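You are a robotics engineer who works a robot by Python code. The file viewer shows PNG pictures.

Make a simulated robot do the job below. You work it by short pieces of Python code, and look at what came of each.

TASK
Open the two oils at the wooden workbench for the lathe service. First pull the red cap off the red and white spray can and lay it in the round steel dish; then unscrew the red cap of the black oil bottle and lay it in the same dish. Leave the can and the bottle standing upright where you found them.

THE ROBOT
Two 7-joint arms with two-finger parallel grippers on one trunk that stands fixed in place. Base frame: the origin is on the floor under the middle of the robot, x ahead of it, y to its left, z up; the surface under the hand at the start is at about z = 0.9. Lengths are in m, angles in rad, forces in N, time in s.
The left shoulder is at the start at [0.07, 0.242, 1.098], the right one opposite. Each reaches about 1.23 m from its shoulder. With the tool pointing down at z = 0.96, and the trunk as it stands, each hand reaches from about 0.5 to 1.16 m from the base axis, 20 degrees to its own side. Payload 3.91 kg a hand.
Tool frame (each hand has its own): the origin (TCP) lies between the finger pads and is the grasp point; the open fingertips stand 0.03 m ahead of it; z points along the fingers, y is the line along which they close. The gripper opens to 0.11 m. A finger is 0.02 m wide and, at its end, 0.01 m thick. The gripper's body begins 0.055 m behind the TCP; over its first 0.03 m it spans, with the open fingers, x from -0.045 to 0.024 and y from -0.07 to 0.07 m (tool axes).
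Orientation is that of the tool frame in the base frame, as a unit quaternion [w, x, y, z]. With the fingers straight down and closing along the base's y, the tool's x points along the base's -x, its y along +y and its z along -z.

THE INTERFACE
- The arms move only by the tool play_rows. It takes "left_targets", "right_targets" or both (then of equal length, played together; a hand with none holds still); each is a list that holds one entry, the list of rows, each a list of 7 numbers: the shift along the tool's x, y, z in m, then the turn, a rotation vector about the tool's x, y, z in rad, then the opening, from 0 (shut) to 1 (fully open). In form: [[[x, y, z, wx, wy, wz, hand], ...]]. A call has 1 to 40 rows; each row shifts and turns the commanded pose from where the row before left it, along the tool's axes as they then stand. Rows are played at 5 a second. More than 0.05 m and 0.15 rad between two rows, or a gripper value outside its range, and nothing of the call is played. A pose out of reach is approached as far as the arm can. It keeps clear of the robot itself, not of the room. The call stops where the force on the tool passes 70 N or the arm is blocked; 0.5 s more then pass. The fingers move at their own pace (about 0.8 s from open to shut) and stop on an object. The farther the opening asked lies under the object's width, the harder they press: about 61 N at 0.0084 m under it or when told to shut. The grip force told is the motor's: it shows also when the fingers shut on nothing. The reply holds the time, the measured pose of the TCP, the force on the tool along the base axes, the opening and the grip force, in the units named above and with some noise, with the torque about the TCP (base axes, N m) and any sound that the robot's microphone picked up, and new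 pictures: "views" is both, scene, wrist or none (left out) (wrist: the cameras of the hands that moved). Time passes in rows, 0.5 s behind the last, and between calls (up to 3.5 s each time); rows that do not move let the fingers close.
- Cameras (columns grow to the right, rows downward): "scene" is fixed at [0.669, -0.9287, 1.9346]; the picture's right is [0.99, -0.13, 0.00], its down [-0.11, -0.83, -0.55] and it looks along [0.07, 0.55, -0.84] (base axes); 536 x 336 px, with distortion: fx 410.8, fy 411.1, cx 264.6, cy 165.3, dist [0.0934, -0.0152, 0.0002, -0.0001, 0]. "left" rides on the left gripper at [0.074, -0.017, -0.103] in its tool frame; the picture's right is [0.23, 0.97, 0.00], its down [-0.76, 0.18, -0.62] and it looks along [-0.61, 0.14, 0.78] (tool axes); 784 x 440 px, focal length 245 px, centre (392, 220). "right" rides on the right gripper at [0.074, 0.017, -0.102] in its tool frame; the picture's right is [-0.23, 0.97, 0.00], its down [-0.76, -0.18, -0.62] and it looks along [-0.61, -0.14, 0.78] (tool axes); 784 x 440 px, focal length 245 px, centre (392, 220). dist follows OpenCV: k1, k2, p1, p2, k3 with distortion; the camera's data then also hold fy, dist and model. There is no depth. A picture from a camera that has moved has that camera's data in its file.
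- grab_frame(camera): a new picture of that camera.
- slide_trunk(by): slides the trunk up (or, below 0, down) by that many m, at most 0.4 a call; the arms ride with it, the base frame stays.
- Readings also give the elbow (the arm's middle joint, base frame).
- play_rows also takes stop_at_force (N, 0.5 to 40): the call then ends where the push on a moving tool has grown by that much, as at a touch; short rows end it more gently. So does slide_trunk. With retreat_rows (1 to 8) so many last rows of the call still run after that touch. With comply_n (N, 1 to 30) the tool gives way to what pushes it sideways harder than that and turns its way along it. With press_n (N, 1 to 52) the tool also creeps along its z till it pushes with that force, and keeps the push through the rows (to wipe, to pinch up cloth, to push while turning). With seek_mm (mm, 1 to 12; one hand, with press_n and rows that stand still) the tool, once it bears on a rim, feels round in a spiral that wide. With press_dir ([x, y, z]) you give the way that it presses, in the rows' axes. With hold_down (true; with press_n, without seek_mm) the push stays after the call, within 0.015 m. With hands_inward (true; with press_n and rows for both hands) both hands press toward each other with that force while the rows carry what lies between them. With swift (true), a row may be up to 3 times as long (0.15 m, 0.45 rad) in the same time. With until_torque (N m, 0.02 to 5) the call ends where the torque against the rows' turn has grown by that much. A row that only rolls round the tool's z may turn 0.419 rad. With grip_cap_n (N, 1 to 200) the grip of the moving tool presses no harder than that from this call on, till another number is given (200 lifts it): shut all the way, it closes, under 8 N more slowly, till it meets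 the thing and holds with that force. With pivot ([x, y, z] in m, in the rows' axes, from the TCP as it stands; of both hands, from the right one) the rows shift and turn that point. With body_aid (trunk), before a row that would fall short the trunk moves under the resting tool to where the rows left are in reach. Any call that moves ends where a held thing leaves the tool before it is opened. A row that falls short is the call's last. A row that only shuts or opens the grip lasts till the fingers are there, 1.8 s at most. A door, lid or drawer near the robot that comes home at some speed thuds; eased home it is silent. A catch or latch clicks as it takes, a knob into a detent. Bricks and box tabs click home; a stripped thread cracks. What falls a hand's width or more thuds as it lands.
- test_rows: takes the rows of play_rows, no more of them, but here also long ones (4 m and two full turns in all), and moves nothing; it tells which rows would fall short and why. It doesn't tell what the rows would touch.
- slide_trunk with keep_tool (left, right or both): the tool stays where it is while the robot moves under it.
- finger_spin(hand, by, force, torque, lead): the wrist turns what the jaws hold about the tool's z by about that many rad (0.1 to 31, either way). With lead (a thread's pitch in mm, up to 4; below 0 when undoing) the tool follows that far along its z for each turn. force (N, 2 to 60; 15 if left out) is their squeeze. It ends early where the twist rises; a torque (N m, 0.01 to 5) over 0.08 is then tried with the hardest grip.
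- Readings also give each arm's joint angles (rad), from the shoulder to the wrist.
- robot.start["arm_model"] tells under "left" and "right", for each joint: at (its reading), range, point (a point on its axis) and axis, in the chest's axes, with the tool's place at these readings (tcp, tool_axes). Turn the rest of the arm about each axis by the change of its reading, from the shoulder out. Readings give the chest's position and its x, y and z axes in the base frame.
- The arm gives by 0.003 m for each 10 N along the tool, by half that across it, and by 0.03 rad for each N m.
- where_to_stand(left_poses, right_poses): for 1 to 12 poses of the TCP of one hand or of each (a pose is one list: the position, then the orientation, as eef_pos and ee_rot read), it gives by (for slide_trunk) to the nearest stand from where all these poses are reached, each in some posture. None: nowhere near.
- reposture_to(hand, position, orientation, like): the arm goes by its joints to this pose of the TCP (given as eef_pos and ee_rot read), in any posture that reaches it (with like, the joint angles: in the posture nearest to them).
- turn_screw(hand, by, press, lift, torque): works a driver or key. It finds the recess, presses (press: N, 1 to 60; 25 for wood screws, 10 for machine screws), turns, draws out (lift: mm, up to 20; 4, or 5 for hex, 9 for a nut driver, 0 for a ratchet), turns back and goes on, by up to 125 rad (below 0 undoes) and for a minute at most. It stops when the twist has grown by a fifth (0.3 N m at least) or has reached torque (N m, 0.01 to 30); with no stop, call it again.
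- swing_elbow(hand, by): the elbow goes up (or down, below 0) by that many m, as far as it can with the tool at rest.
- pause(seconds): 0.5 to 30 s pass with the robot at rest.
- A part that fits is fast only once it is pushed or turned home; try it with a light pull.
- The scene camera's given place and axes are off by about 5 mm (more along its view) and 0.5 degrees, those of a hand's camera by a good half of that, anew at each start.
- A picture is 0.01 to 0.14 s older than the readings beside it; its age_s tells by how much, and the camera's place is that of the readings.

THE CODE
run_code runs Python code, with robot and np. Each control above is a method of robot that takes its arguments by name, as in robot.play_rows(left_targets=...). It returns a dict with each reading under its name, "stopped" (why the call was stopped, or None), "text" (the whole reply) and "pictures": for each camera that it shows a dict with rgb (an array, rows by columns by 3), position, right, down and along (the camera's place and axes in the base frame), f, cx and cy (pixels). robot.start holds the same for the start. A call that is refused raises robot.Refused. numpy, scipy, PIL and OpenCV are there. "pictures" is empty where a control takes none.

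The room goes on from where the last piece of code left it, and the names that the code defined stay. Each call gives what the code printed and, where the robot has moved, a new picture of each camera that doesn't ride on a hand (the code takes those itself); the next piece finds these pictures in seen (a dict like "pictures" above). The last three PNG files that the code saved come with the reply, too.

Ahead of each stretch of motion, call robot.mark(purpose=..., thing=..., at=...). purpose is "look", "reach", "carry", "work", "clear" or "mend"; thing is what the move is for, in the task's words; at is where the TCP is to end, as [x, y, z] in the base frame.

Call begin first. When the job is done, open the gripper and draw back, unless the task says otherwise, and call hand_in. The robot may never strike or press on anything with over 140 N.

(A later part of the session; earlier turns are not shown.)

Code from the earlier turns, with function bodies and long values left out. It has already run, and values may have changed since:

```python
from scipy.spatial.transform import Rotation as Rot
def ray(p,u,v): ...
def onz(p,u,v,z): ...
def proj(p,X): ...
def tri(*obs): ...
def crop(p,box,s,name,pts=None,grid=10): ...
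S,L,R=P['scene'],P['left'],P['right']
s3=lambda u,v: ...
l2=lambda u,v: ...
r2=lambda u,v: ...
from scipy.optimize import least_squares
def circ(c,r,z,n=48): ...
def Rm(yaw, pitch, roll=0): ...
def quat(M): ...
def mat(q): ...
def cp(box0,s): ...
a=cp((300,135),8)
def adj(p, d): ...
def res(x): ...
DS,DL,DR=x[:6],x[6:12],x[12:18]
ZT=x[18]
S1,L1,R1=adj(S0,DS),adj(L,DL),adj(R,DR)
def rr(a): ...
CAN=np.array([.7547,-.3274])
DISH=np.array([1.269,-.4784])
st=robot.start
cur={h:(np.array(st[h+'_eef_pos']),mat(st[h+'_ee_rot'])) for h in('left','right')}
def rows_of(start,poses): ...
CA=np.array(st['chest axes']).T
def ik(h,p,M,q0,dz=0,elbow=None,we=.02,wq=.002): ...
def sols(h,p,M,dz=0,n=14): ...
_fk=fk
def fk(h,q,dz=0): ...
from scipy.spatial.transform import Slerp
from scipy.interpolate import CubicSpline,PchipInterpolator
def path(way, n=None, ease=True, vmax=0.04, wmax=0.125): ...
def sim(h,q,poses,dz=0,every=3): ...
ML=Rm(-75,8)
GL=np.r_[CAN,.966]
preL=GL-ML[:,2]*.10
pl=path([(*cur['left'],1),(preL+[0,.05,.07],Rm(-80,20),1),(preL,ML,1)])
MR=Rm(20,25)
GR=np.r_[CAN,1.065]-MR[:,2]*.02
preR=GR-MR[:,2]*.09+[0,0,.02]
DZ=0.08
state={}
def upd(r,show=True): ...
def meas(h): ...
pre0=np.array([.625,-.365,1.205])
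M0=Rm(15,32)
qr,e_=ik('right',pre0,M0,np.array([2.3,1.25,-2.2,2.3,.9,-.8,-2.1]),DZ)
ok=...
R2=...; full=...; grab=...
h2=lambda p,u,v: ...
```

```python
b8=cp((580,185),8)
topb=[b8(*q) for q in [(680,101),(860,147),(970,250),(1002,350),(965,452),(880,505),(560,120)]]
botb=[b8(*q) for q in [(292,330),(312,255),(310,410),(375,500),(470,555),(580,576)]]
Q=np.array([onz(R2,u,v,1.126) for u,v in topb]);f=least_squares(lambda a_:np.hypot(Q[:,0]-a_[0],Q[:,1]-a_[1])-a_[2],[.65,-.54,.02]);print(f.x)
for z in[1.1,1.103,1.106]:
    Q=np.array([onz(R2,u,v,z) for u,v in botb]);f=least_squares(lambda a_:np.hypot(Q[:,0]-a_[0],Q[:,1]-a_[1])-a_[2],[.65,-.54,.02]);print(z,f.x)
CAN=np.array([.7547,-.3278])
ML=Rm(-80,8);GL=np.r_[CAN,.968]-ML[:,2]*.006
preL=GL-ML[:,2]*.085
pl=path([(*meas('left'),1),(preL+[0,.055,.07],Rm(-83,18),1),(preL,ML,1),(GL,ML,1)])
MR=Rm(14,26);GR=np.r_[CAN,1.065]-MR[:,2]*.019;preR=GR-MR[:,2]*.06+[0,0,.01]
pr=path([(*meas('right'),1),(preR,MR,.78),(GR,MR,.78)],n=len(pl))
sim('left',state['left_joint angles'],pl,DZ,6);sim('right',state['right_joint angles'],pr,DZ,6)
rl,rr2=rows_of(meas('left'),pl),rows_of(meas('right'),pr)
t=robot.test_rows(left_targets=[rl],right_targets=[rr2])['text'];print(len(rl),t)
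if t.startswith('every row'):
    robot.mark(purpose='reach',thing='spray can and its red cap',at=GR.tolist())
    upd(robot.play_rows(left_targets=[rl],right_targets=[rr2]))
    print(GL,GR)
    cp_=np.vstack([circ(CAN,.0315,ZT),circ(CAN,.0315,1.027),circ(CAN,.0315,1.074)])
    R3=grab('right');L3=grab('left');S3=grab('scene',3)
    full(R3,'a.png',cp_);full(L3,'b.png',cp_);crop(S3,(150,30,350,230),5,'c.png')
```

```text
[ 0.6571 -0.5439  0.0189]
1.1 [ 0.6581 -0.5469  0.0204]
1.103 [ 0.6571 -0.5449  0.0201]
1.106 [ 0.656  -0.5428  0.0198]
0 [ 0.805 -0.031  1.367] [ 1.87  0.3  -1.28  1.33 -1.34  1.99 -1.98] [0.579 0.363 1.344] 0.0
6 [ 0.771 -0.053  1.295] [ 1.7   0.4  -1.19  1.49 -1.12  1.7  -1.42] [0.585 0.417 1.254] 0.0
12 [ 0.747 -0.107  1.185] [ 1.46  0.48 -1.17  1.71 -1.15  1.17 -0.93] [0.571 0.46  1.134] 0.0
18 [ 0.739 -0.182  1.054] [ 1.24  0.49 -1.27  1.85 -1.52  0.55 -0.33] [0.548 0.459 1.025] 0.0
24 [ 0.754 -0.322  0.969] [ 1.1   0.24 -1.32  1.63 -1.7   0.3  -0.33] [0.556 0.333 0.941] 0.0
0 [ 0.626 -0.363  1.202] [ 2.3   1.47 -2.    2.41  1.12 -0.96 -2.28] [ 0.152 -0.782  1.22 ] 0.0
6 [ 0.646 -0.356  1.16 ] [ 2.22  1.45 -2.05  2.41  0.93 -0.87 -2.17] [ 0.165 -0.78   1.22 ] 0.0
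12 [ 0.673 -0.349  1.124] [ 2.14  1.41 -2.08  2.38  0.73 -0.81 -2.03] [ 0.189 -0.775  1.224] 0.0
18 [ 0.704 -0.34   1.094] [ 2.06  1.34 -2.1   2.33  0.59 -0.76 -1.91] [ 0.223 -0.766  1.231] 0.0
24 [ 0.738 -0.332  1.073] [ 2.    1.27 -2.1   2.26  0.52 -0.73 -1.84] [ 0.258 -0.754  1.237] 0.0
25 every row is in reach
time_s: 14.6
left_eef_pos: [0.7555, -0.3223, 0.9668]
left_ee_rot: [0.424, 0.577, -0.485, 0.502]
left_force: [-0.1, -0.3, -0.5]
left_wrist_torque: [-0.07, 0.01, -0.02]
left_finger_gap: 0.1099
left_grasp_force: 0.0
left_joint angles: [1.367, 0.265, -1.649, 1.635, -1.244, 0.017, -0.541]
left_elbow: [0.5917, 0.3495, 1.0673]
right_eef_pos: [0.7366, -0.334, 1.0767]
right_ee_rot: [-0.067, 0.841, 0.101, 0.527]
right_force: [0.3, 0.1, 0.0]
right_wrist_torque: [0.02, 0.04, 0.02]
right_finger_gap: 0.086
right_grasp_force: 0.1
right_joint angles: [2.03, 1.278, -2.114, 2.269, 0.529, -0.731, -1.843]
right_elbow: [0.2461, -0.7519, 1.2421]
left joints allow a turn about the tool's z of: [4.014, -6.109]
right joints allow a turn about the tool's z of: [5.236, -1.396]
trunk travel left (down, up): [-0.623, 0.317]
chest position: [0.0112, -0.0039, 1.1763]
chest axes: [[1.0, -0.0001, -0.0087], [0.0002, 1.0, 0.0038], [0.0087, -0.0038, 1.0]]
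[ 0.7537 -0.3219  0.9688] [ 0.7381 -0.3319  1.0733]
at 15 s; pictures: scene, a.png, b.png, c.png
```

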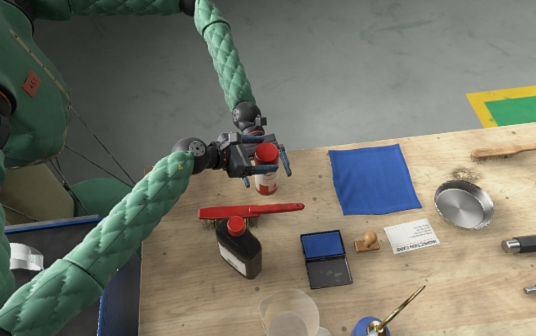

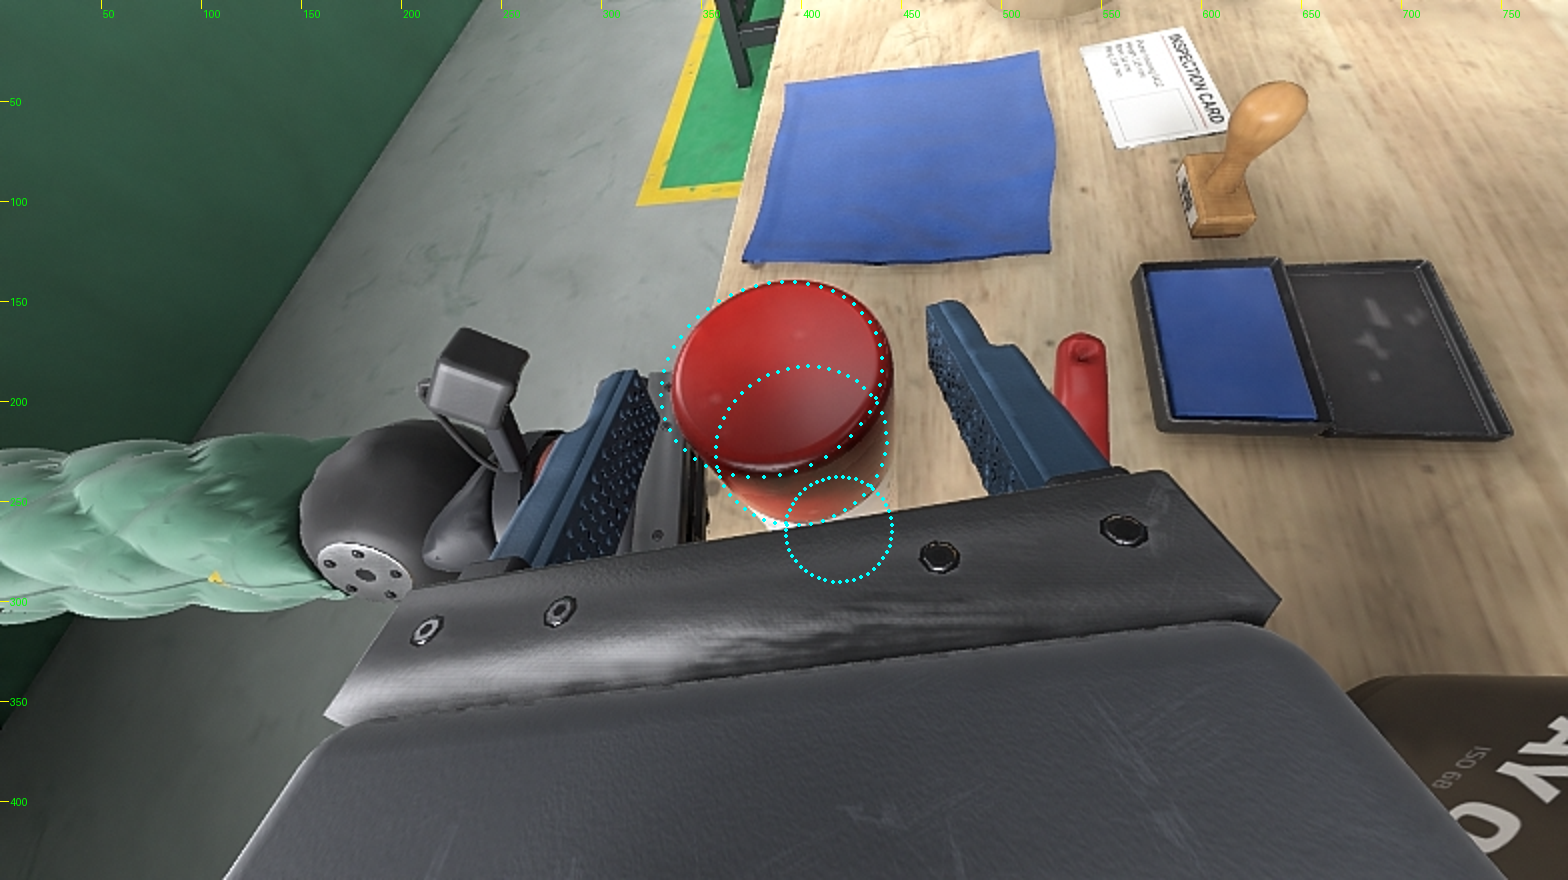

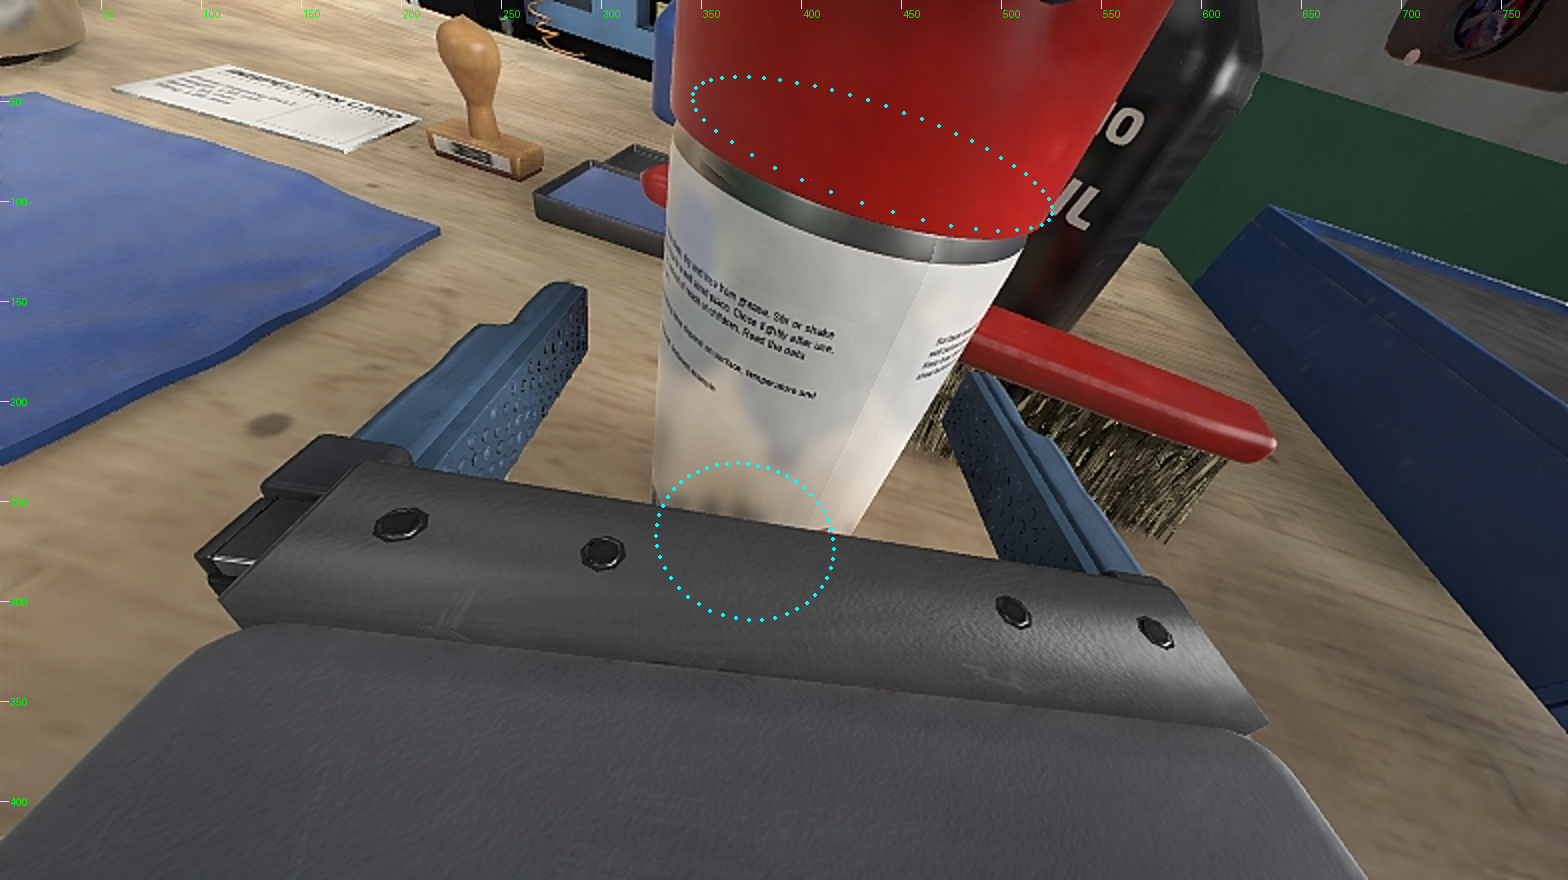

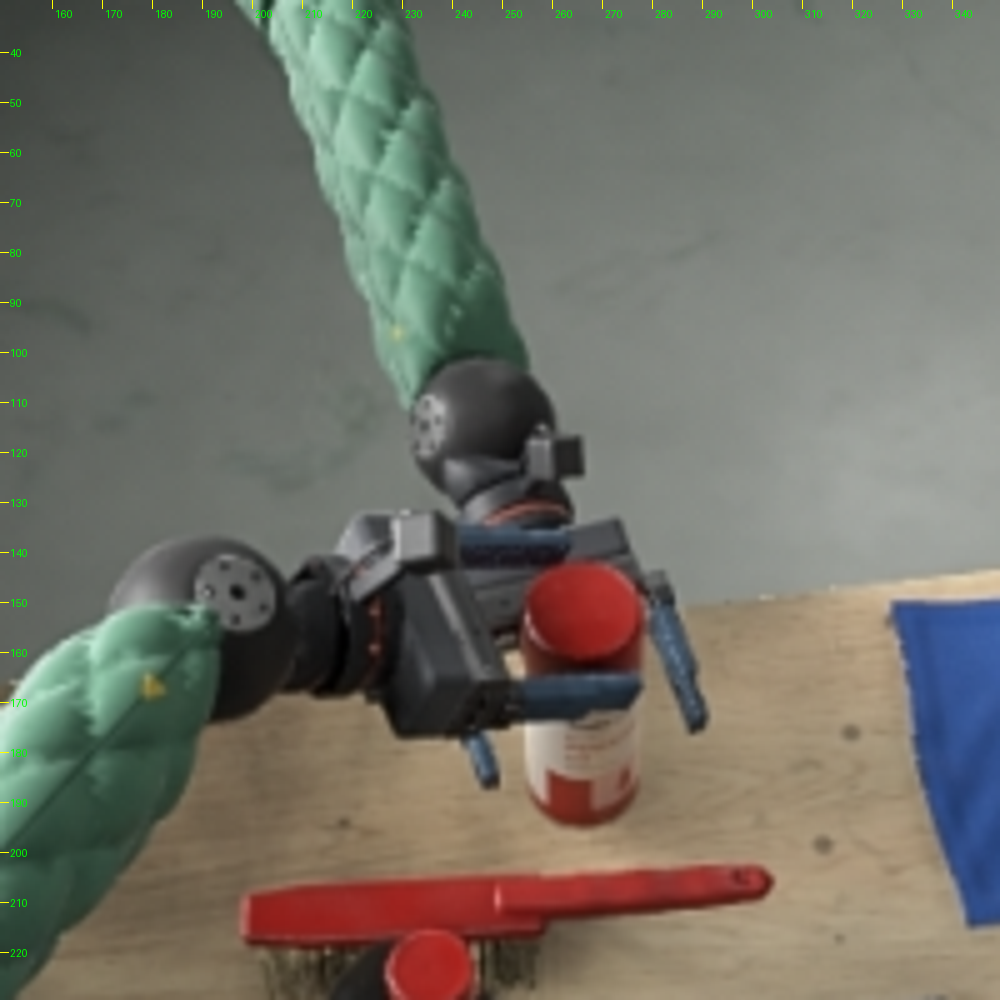

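```python
def still(n=6):
    rs=[robot.grab_frame(camera='scene') for i in range(n)]
    return rs
r=robot.grab_frame(camera='right');print(r.keys(),r['text'])
for h,pic,g,obs in [('right',R3,.043,[(637,370),(660,420),(927,305),(929,366)]),('left',L3,.055,[(587,287),(587,352),(970,372),(942,421)])]:
    p,M=meas(h);T=np.array([[x,y,.03] for y in(-g,g) for x in(.01,-.01)])
    print(h,(proj(pic,T@M.T+p)+.5)*2-.5,obs)
    print('cam in tool',M.T@(pic['position']-p))
crop(R3,(290,125,510,280),6,'a.png');crop(L3,(260,0,600,280),4,'b.png')
```

```text
dict_keys(['stopped', 'text', 'taken', 'pictures']) taken
right [[632.3126 366.2658]
 [657.7176 418.0222]
 [918.5724 304.3107]
 [922.6192 365.3346]] [(637, 370), (660, 420), (927, 305), (929, 366)]
cam in tool [ 0.0732  0.0189 -0.1005]
left [[596.0877 278.146 ]
 [596.2505 343.3226]
 [969.5141 360.7594]
 [941.5169 413.3092]] [(587, 287), (587, 352), (970, 372), (942, 421)]
cam in tool [ 0.0685 -0.0165 -0.1013]
at 15 s; pictures: a.png, b.png
```

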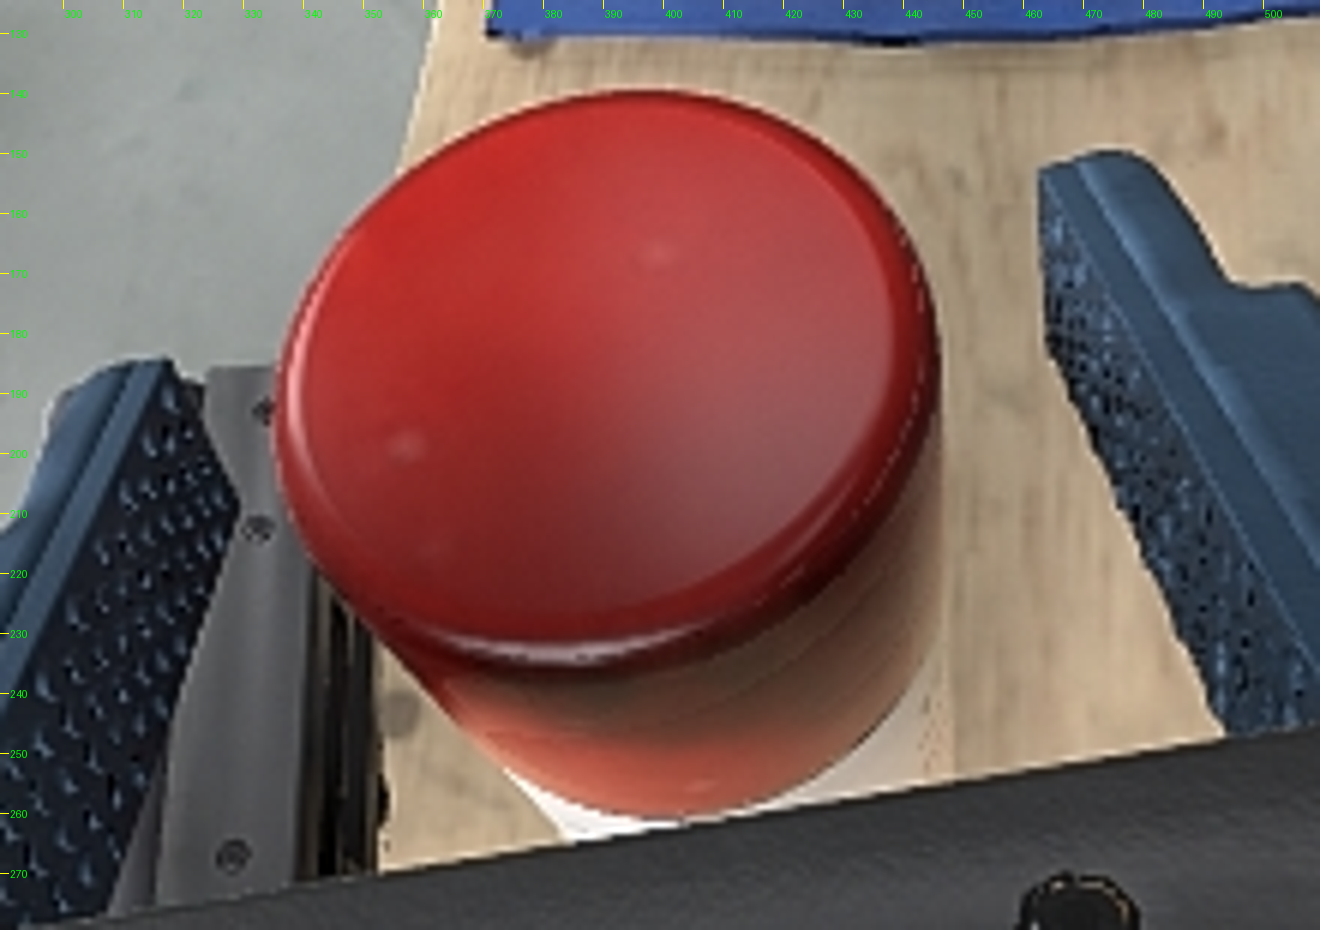

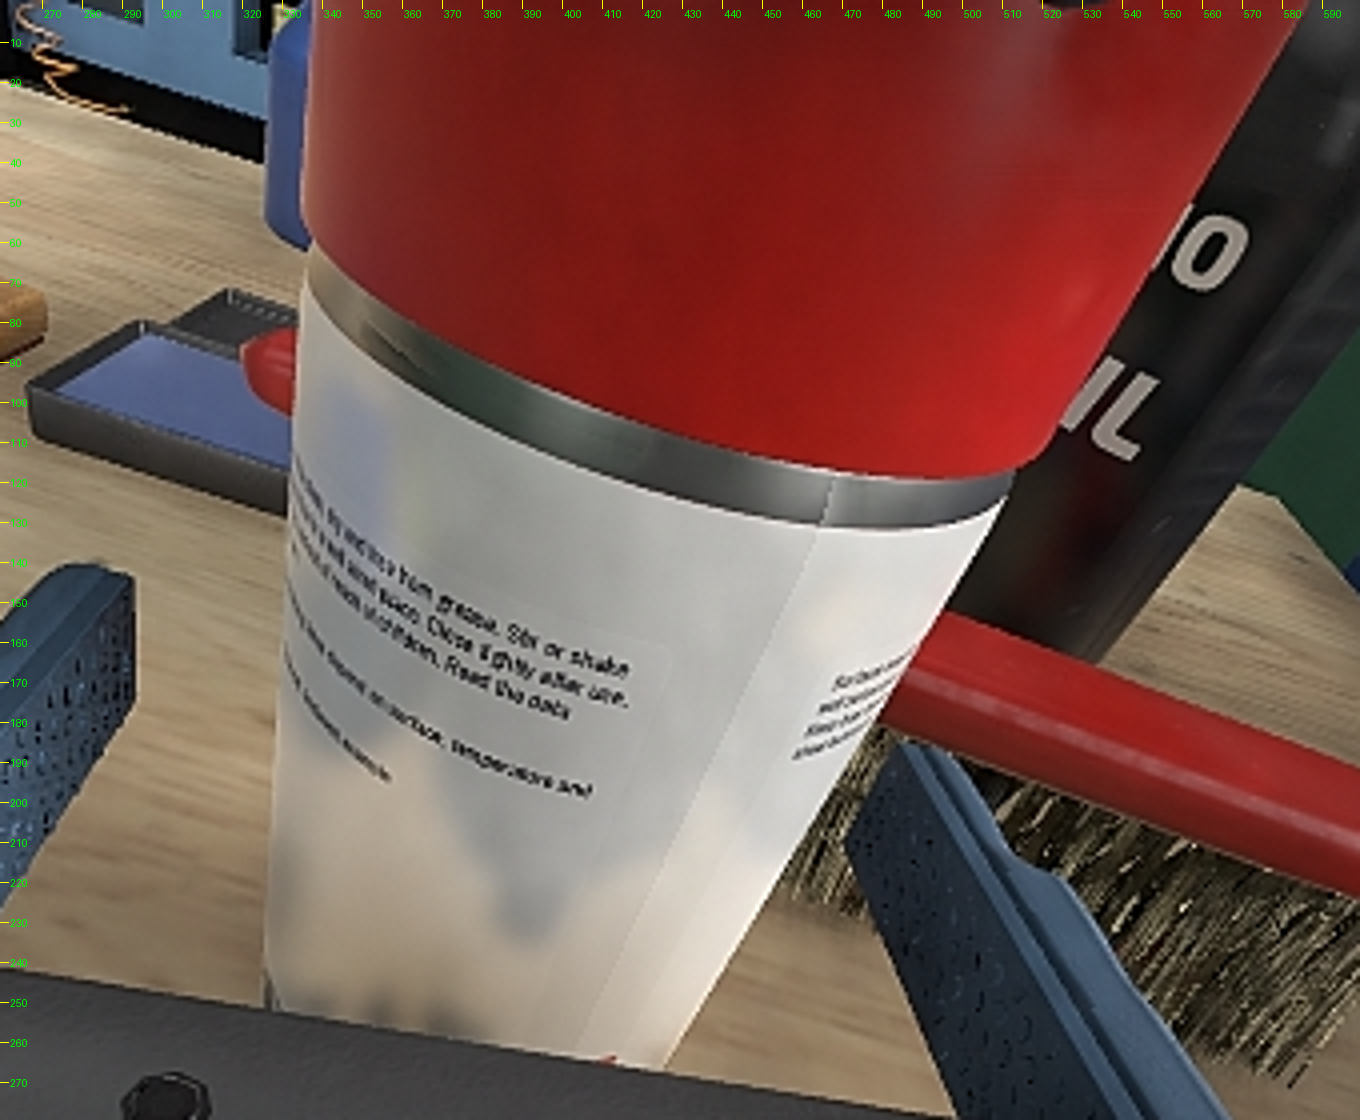

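```python
def orth(r_,d_,a_):
    u,s_,vt=np.linalg.svd(np.stack([r_,d_,a_],1));return u@vt
TC={}
for h,p0 in(('left',L),('right',R)):
    p,M=cur[h];A=orth(M.T@p0['right'],M.T@p0['down'],M.T@p0['along'])
    TC[h]=dict(position=np.array([.074,-.017,-.103] if h=='left' else [.074,.017,-.102]),right=A[:,0],down=A[:,1],along=A[:,2],f=245.,cx=392.,cy=220.)
a6=cp((290,125),6);b4=cp((260,0),4)
ob={'right':[([.01,-.043,.03],a6(170,360)),([-.01,-.043,.03],a6(241,507)),([.01,.043,.03],a6(1037,170)),([-.01,.043,.03],a6(1045,345)),
             ([.01,-.055,.03],(300.3,188.3)),([-.01,-.055,.03],(312.8,212.3)),([.01,.055,.03],(484.8,147.3)),([-.01,.055,.03],(484.8,178.3))],
    'left':[([.01,-.055,.03],b4(135,573)),([-.01,-.055,.03],b4(137,703)),([.01,.055,.03],b4(903,742)),([-.01,.055,.03],b4(843,845))]}
TCC={}
for h,D0 in(('left',DL),('right',DR)):
    def rs_(d):
        c_=adj(TC[h],d);return np.r_[np.concatenate([(proj(c_,np.array(X))[0]-uv)/.7 for X,uv in ob[h]]),d[:3]/[.003,.003,.004],(d[3:]-D0[3:])/.002]
    f=least_squares(rs_,np.zeros(6));print(h,f.x,np.abs(f.fun).max());TCC[h]=f.x
DL,DR=TCC['left'],TCC['right']
def camat(h,p,M,rgb=None):
    c_=adj(TC[h],TCC[h]);o=dict(c_);o['position']=p+M@c_['position']
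    for k in('right','down','along'):o[k]=M@c_[k]
    o['rgb']=rgb;return o
def silfit(c_,pts,r=None,x0=None):
    def rs_(a_):
        out=[]
        for u,v in pts:
            o,d=ray(c_,u,v);d=d[:2]/np.linalg.norm(d[:2]);w=a_[:2]-o[:2];out.append(abs(w[0]*d[1]-w[1]*d[0])-r)
        return out
    return least_squares(rs_,x0).x
Lc=camat('left',*meas('left'));Rc=camat('right',*meas('right'))
body=[b4(300,300),b4(283,600),b4(263,950),b4(1005,500),b4(848,760),b4(667,1065)]
for r_ in(.0305,.0315,.0325):
    c_=silfit(Lc,body,r_,CAN);p,M=meas('left');print(r_,c_,M.T@(np.r_[c_,p[2]]-p))
top=[a6(*q) for q in [(640,89),(820,140),(915,250),(941,370),(480,122),(340,245),(275,420),(300,545)]]
for z in(1.068,1.071,1.074):
    Q=np.array([onz(Rc,u,v,z) for u,v in top]);f=least_squares(lambda a_:np.hypot(Q[:,0]-a_[0],Q[:,1]-a_[1])-a_[2],[*CAN,.03]);p,M=meas('right');print(z,f.x,M.T@(np.r_[f.x[:2],1.065]-p))
```

```text
left [ 0.0005  0.0003  0.0081  0.0017  0.003  -0.0029] 2.027534726960246
right [ 0.001  -0.001   0.0026 -0.0015  0.0011  0.004 ] 1.4999405110328976
0.0305 [ 0.7564 -0.3266] [ 0.0006 -0.0002  0.0044]
0.0315 [ 0.7565 -0.3296] [0.001  0.0003 0.0073]
0.0325 [ 0.7565 -0.3326] [0.0014 0.0008 0.0103]
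1.068 [ 0.7596 -0.327   0.033 ] [-0.0001 -0.0012  0.0267]
1.071 [ 0.7577 -0.328   0.0322] [-0.001  -0.0007  0.0248]
1.074 [ 0.7558 -0.329   0.0313] [-0.0019 -0.0002  0.0229]
at 15 s; pictures: none, as the robot has not moved
```

```python
robot.mark(purpose='reach',thing='spray can and its red cap',at=GR.tolist())
rl=[[0,0,0,0,0,0,g] for g in(.75,.6,.45,.4,.4,.4,.4,.4)]
rr2=[[-.0007,0,.002,0,0,0,.78],[-.0007,0,.002,0,0,0,.7]]+[[0,0,0,0,0,0,g] for g in(.62,.5,.4,.4,.4,.4)]
r=upd(robot.play_rows(left_targets=[rl],right_targets=[rr2],grip_cap_n=50))
full(grab('right'),'a.png');full(grab('left'),'b.png')
```

```text
time_s: 18.3
left_eef_pos: [0.7564, -0.3203, 0.9684]
left_ee_rot: [0.422, 0.578, -0.483, 0.505]
left_force: [-1.3, -2.6, 4.3]
left_mean force: [-0.15, 0.11, 3.44]
left_wrist_torque: [0.3, -0.41, -0.87]
left_finger_gap: 0.0655
left_grasp_force: 47.6
left_joint angles: [1.382, 0.264, -1.67, 1.637, -1.241, -0.005, -0.529]
left_elbow: [0.5904, 0.3479, 1.0771]
right_eef_pos: [0.7419, -0.3318, 1.0714]
right_ee_rot: [-0.063, 0.841, 0.102, 0.527]
right_force: [2.6, 2.1, 0.7]
right_mean force: [-0.15, 0.35, 0.87]
right_wrist_torque: [-0.01, 0.36, 0.85]
right_finger_gap: 0.0637
right_grasp_force: 46.6
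right_joint angles: [2.019, 1.271, -2.11, 2.26, 0.515, -0.731, -1.836]
right_elbow: [0.2515, -0.75, 1.2448]
left joints allow a turn about the tool's z of: [4.014, -6.109]
right joints allow a turn about the tool's z of: [5.236, -1.396]
trunk travel left (down, up): [-0.623, 0.317]
chest position: [0.0108, -0.0042, 1.177]
chest axes: [[1.0, 0.0, -0.009], [0.0, 1.0, 0.0037], [0.009, -0.0037, 1.0]]
at 18 s; pictures: scene, a.png, b.png
```

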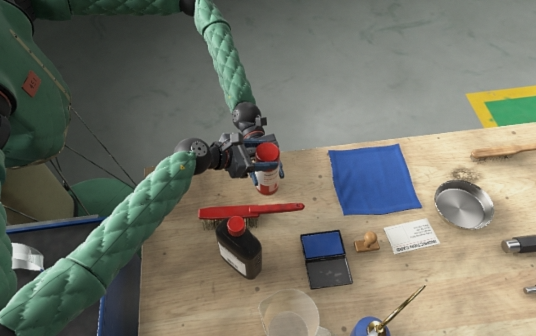

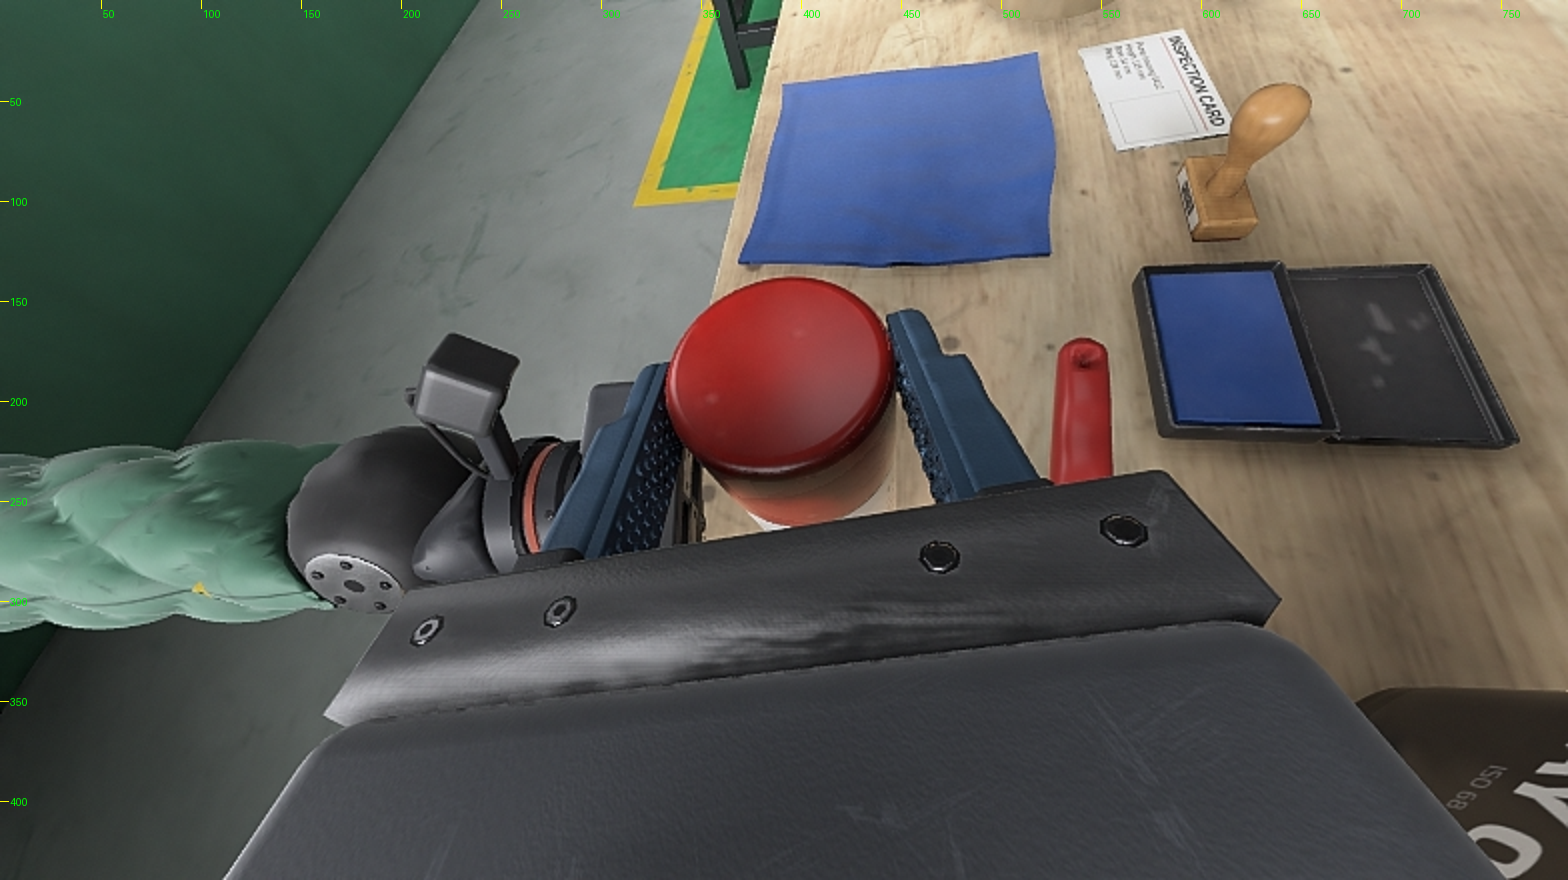

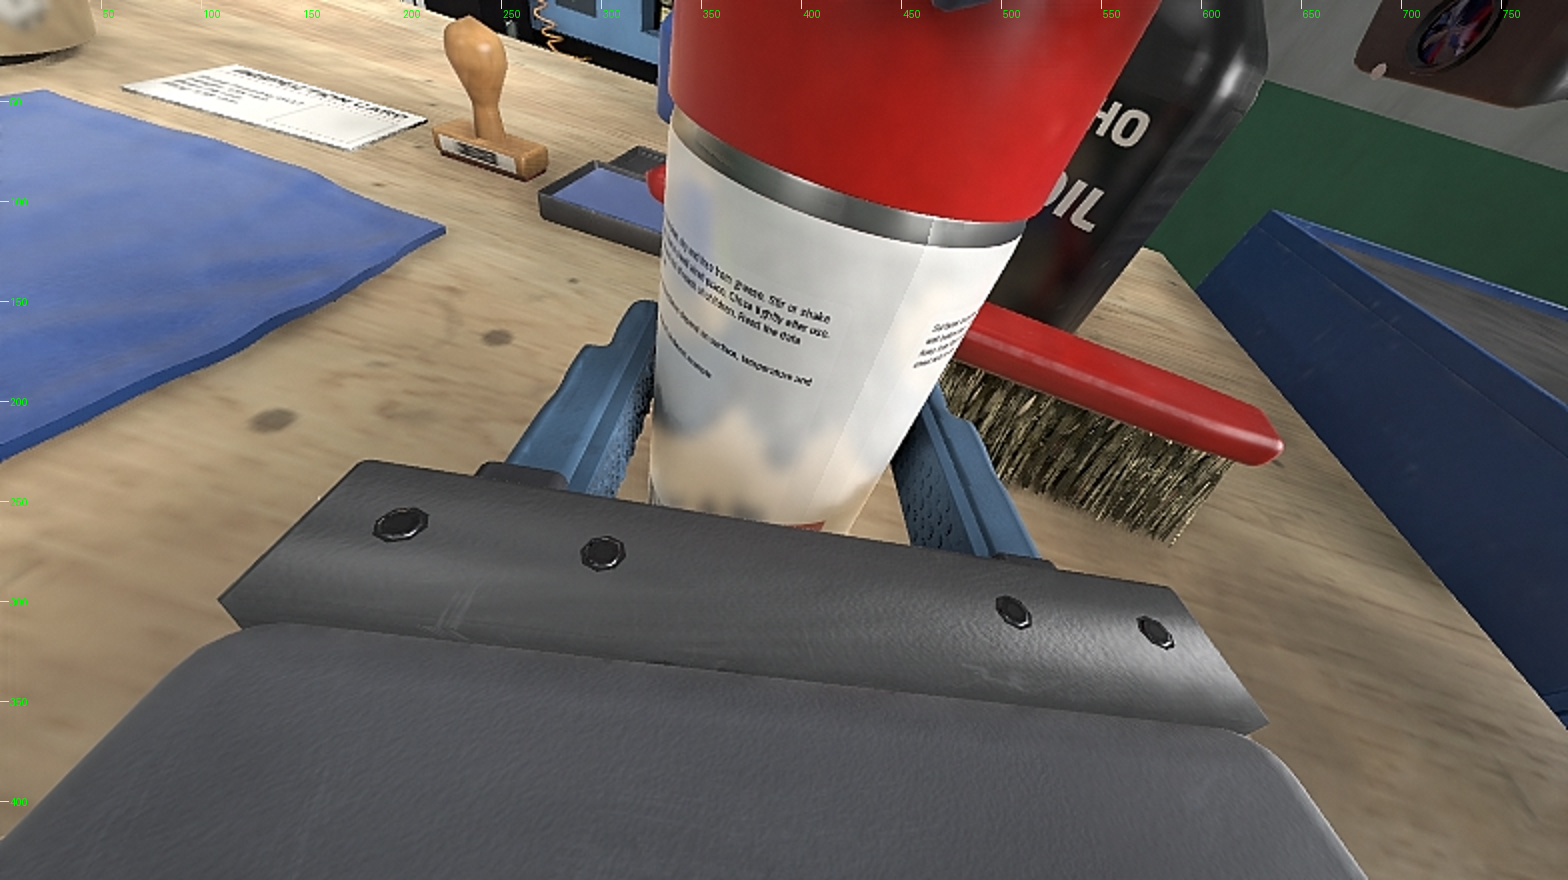

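```python
p,M=meas('right');grip_pose=(p,M)
robot.mark(purpose='work',thing='red cap of the spray can',at=(p+[0,0,.065]).tolist())
rows=[[*(M.T@[0,0,d]),0,0,0,.4] for d in [.002,.003,.003,.003,.003,.004,.005,.007,.01,.012,.013]]
r=upd(robot.play_rows(right_targets=[rows]))
R4=grab('right',2);L4=grab('left',2);S4=grab('scene',3)
full(R4,'a.png');full(L4,'b.png');crop(S4,(150,30,350,230),5,'c.png')
```

```text
time_s: 21.0
left_eef_pos: [0.7563, -0.3206, 0.9683]
left_ee_rot: [0.422, 0.577, -0.484, 0.505]
left_force: [0.4, 1.9, 1.4]
left_wrist_torque: [-0.12, 0.0, 0.03]
left_finger_gap: 0.0651
left_grasp_force: 45.7
left_joint angles: [1.377, 0.264, -1.662, 1.635, -1.243, 0.002, -0.536]
left_elbow: [0.5914, 0.3487, 1.0732]
right_eef_pos: [0.7421, -0.3338, 1.1371]
right_ee_rot: [-0.066, 0.841, 0.105, 0.527]
right_force: [0.7, -0.1, -0.1]
right_wrist_torque: [0.01, 0.02, -0.01]
right_finger_gap: 0.0637
right_grasp_force: 46.1
right_joint angles: [2.149, 1.271, -2.108, 2.258, 0.705, -0.754, -1.951]
right_elbow: [0.2406, -0.749, 1.2642]
right joints allow a turn about the tool's z of: [5.236, -1.222]
trunk travel left (down, up): [-0.623, 0.317]
chest position: [0.0108, -0.0042, 1.177]
chest axes: [[1.0, 0.0, -0.009], [0.0, 1.0, 0.0036], [0.009, -0.0036, 1.0]]
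heard: pop
at 21 s; pictures: scene, a.png, b.png, c.png
```

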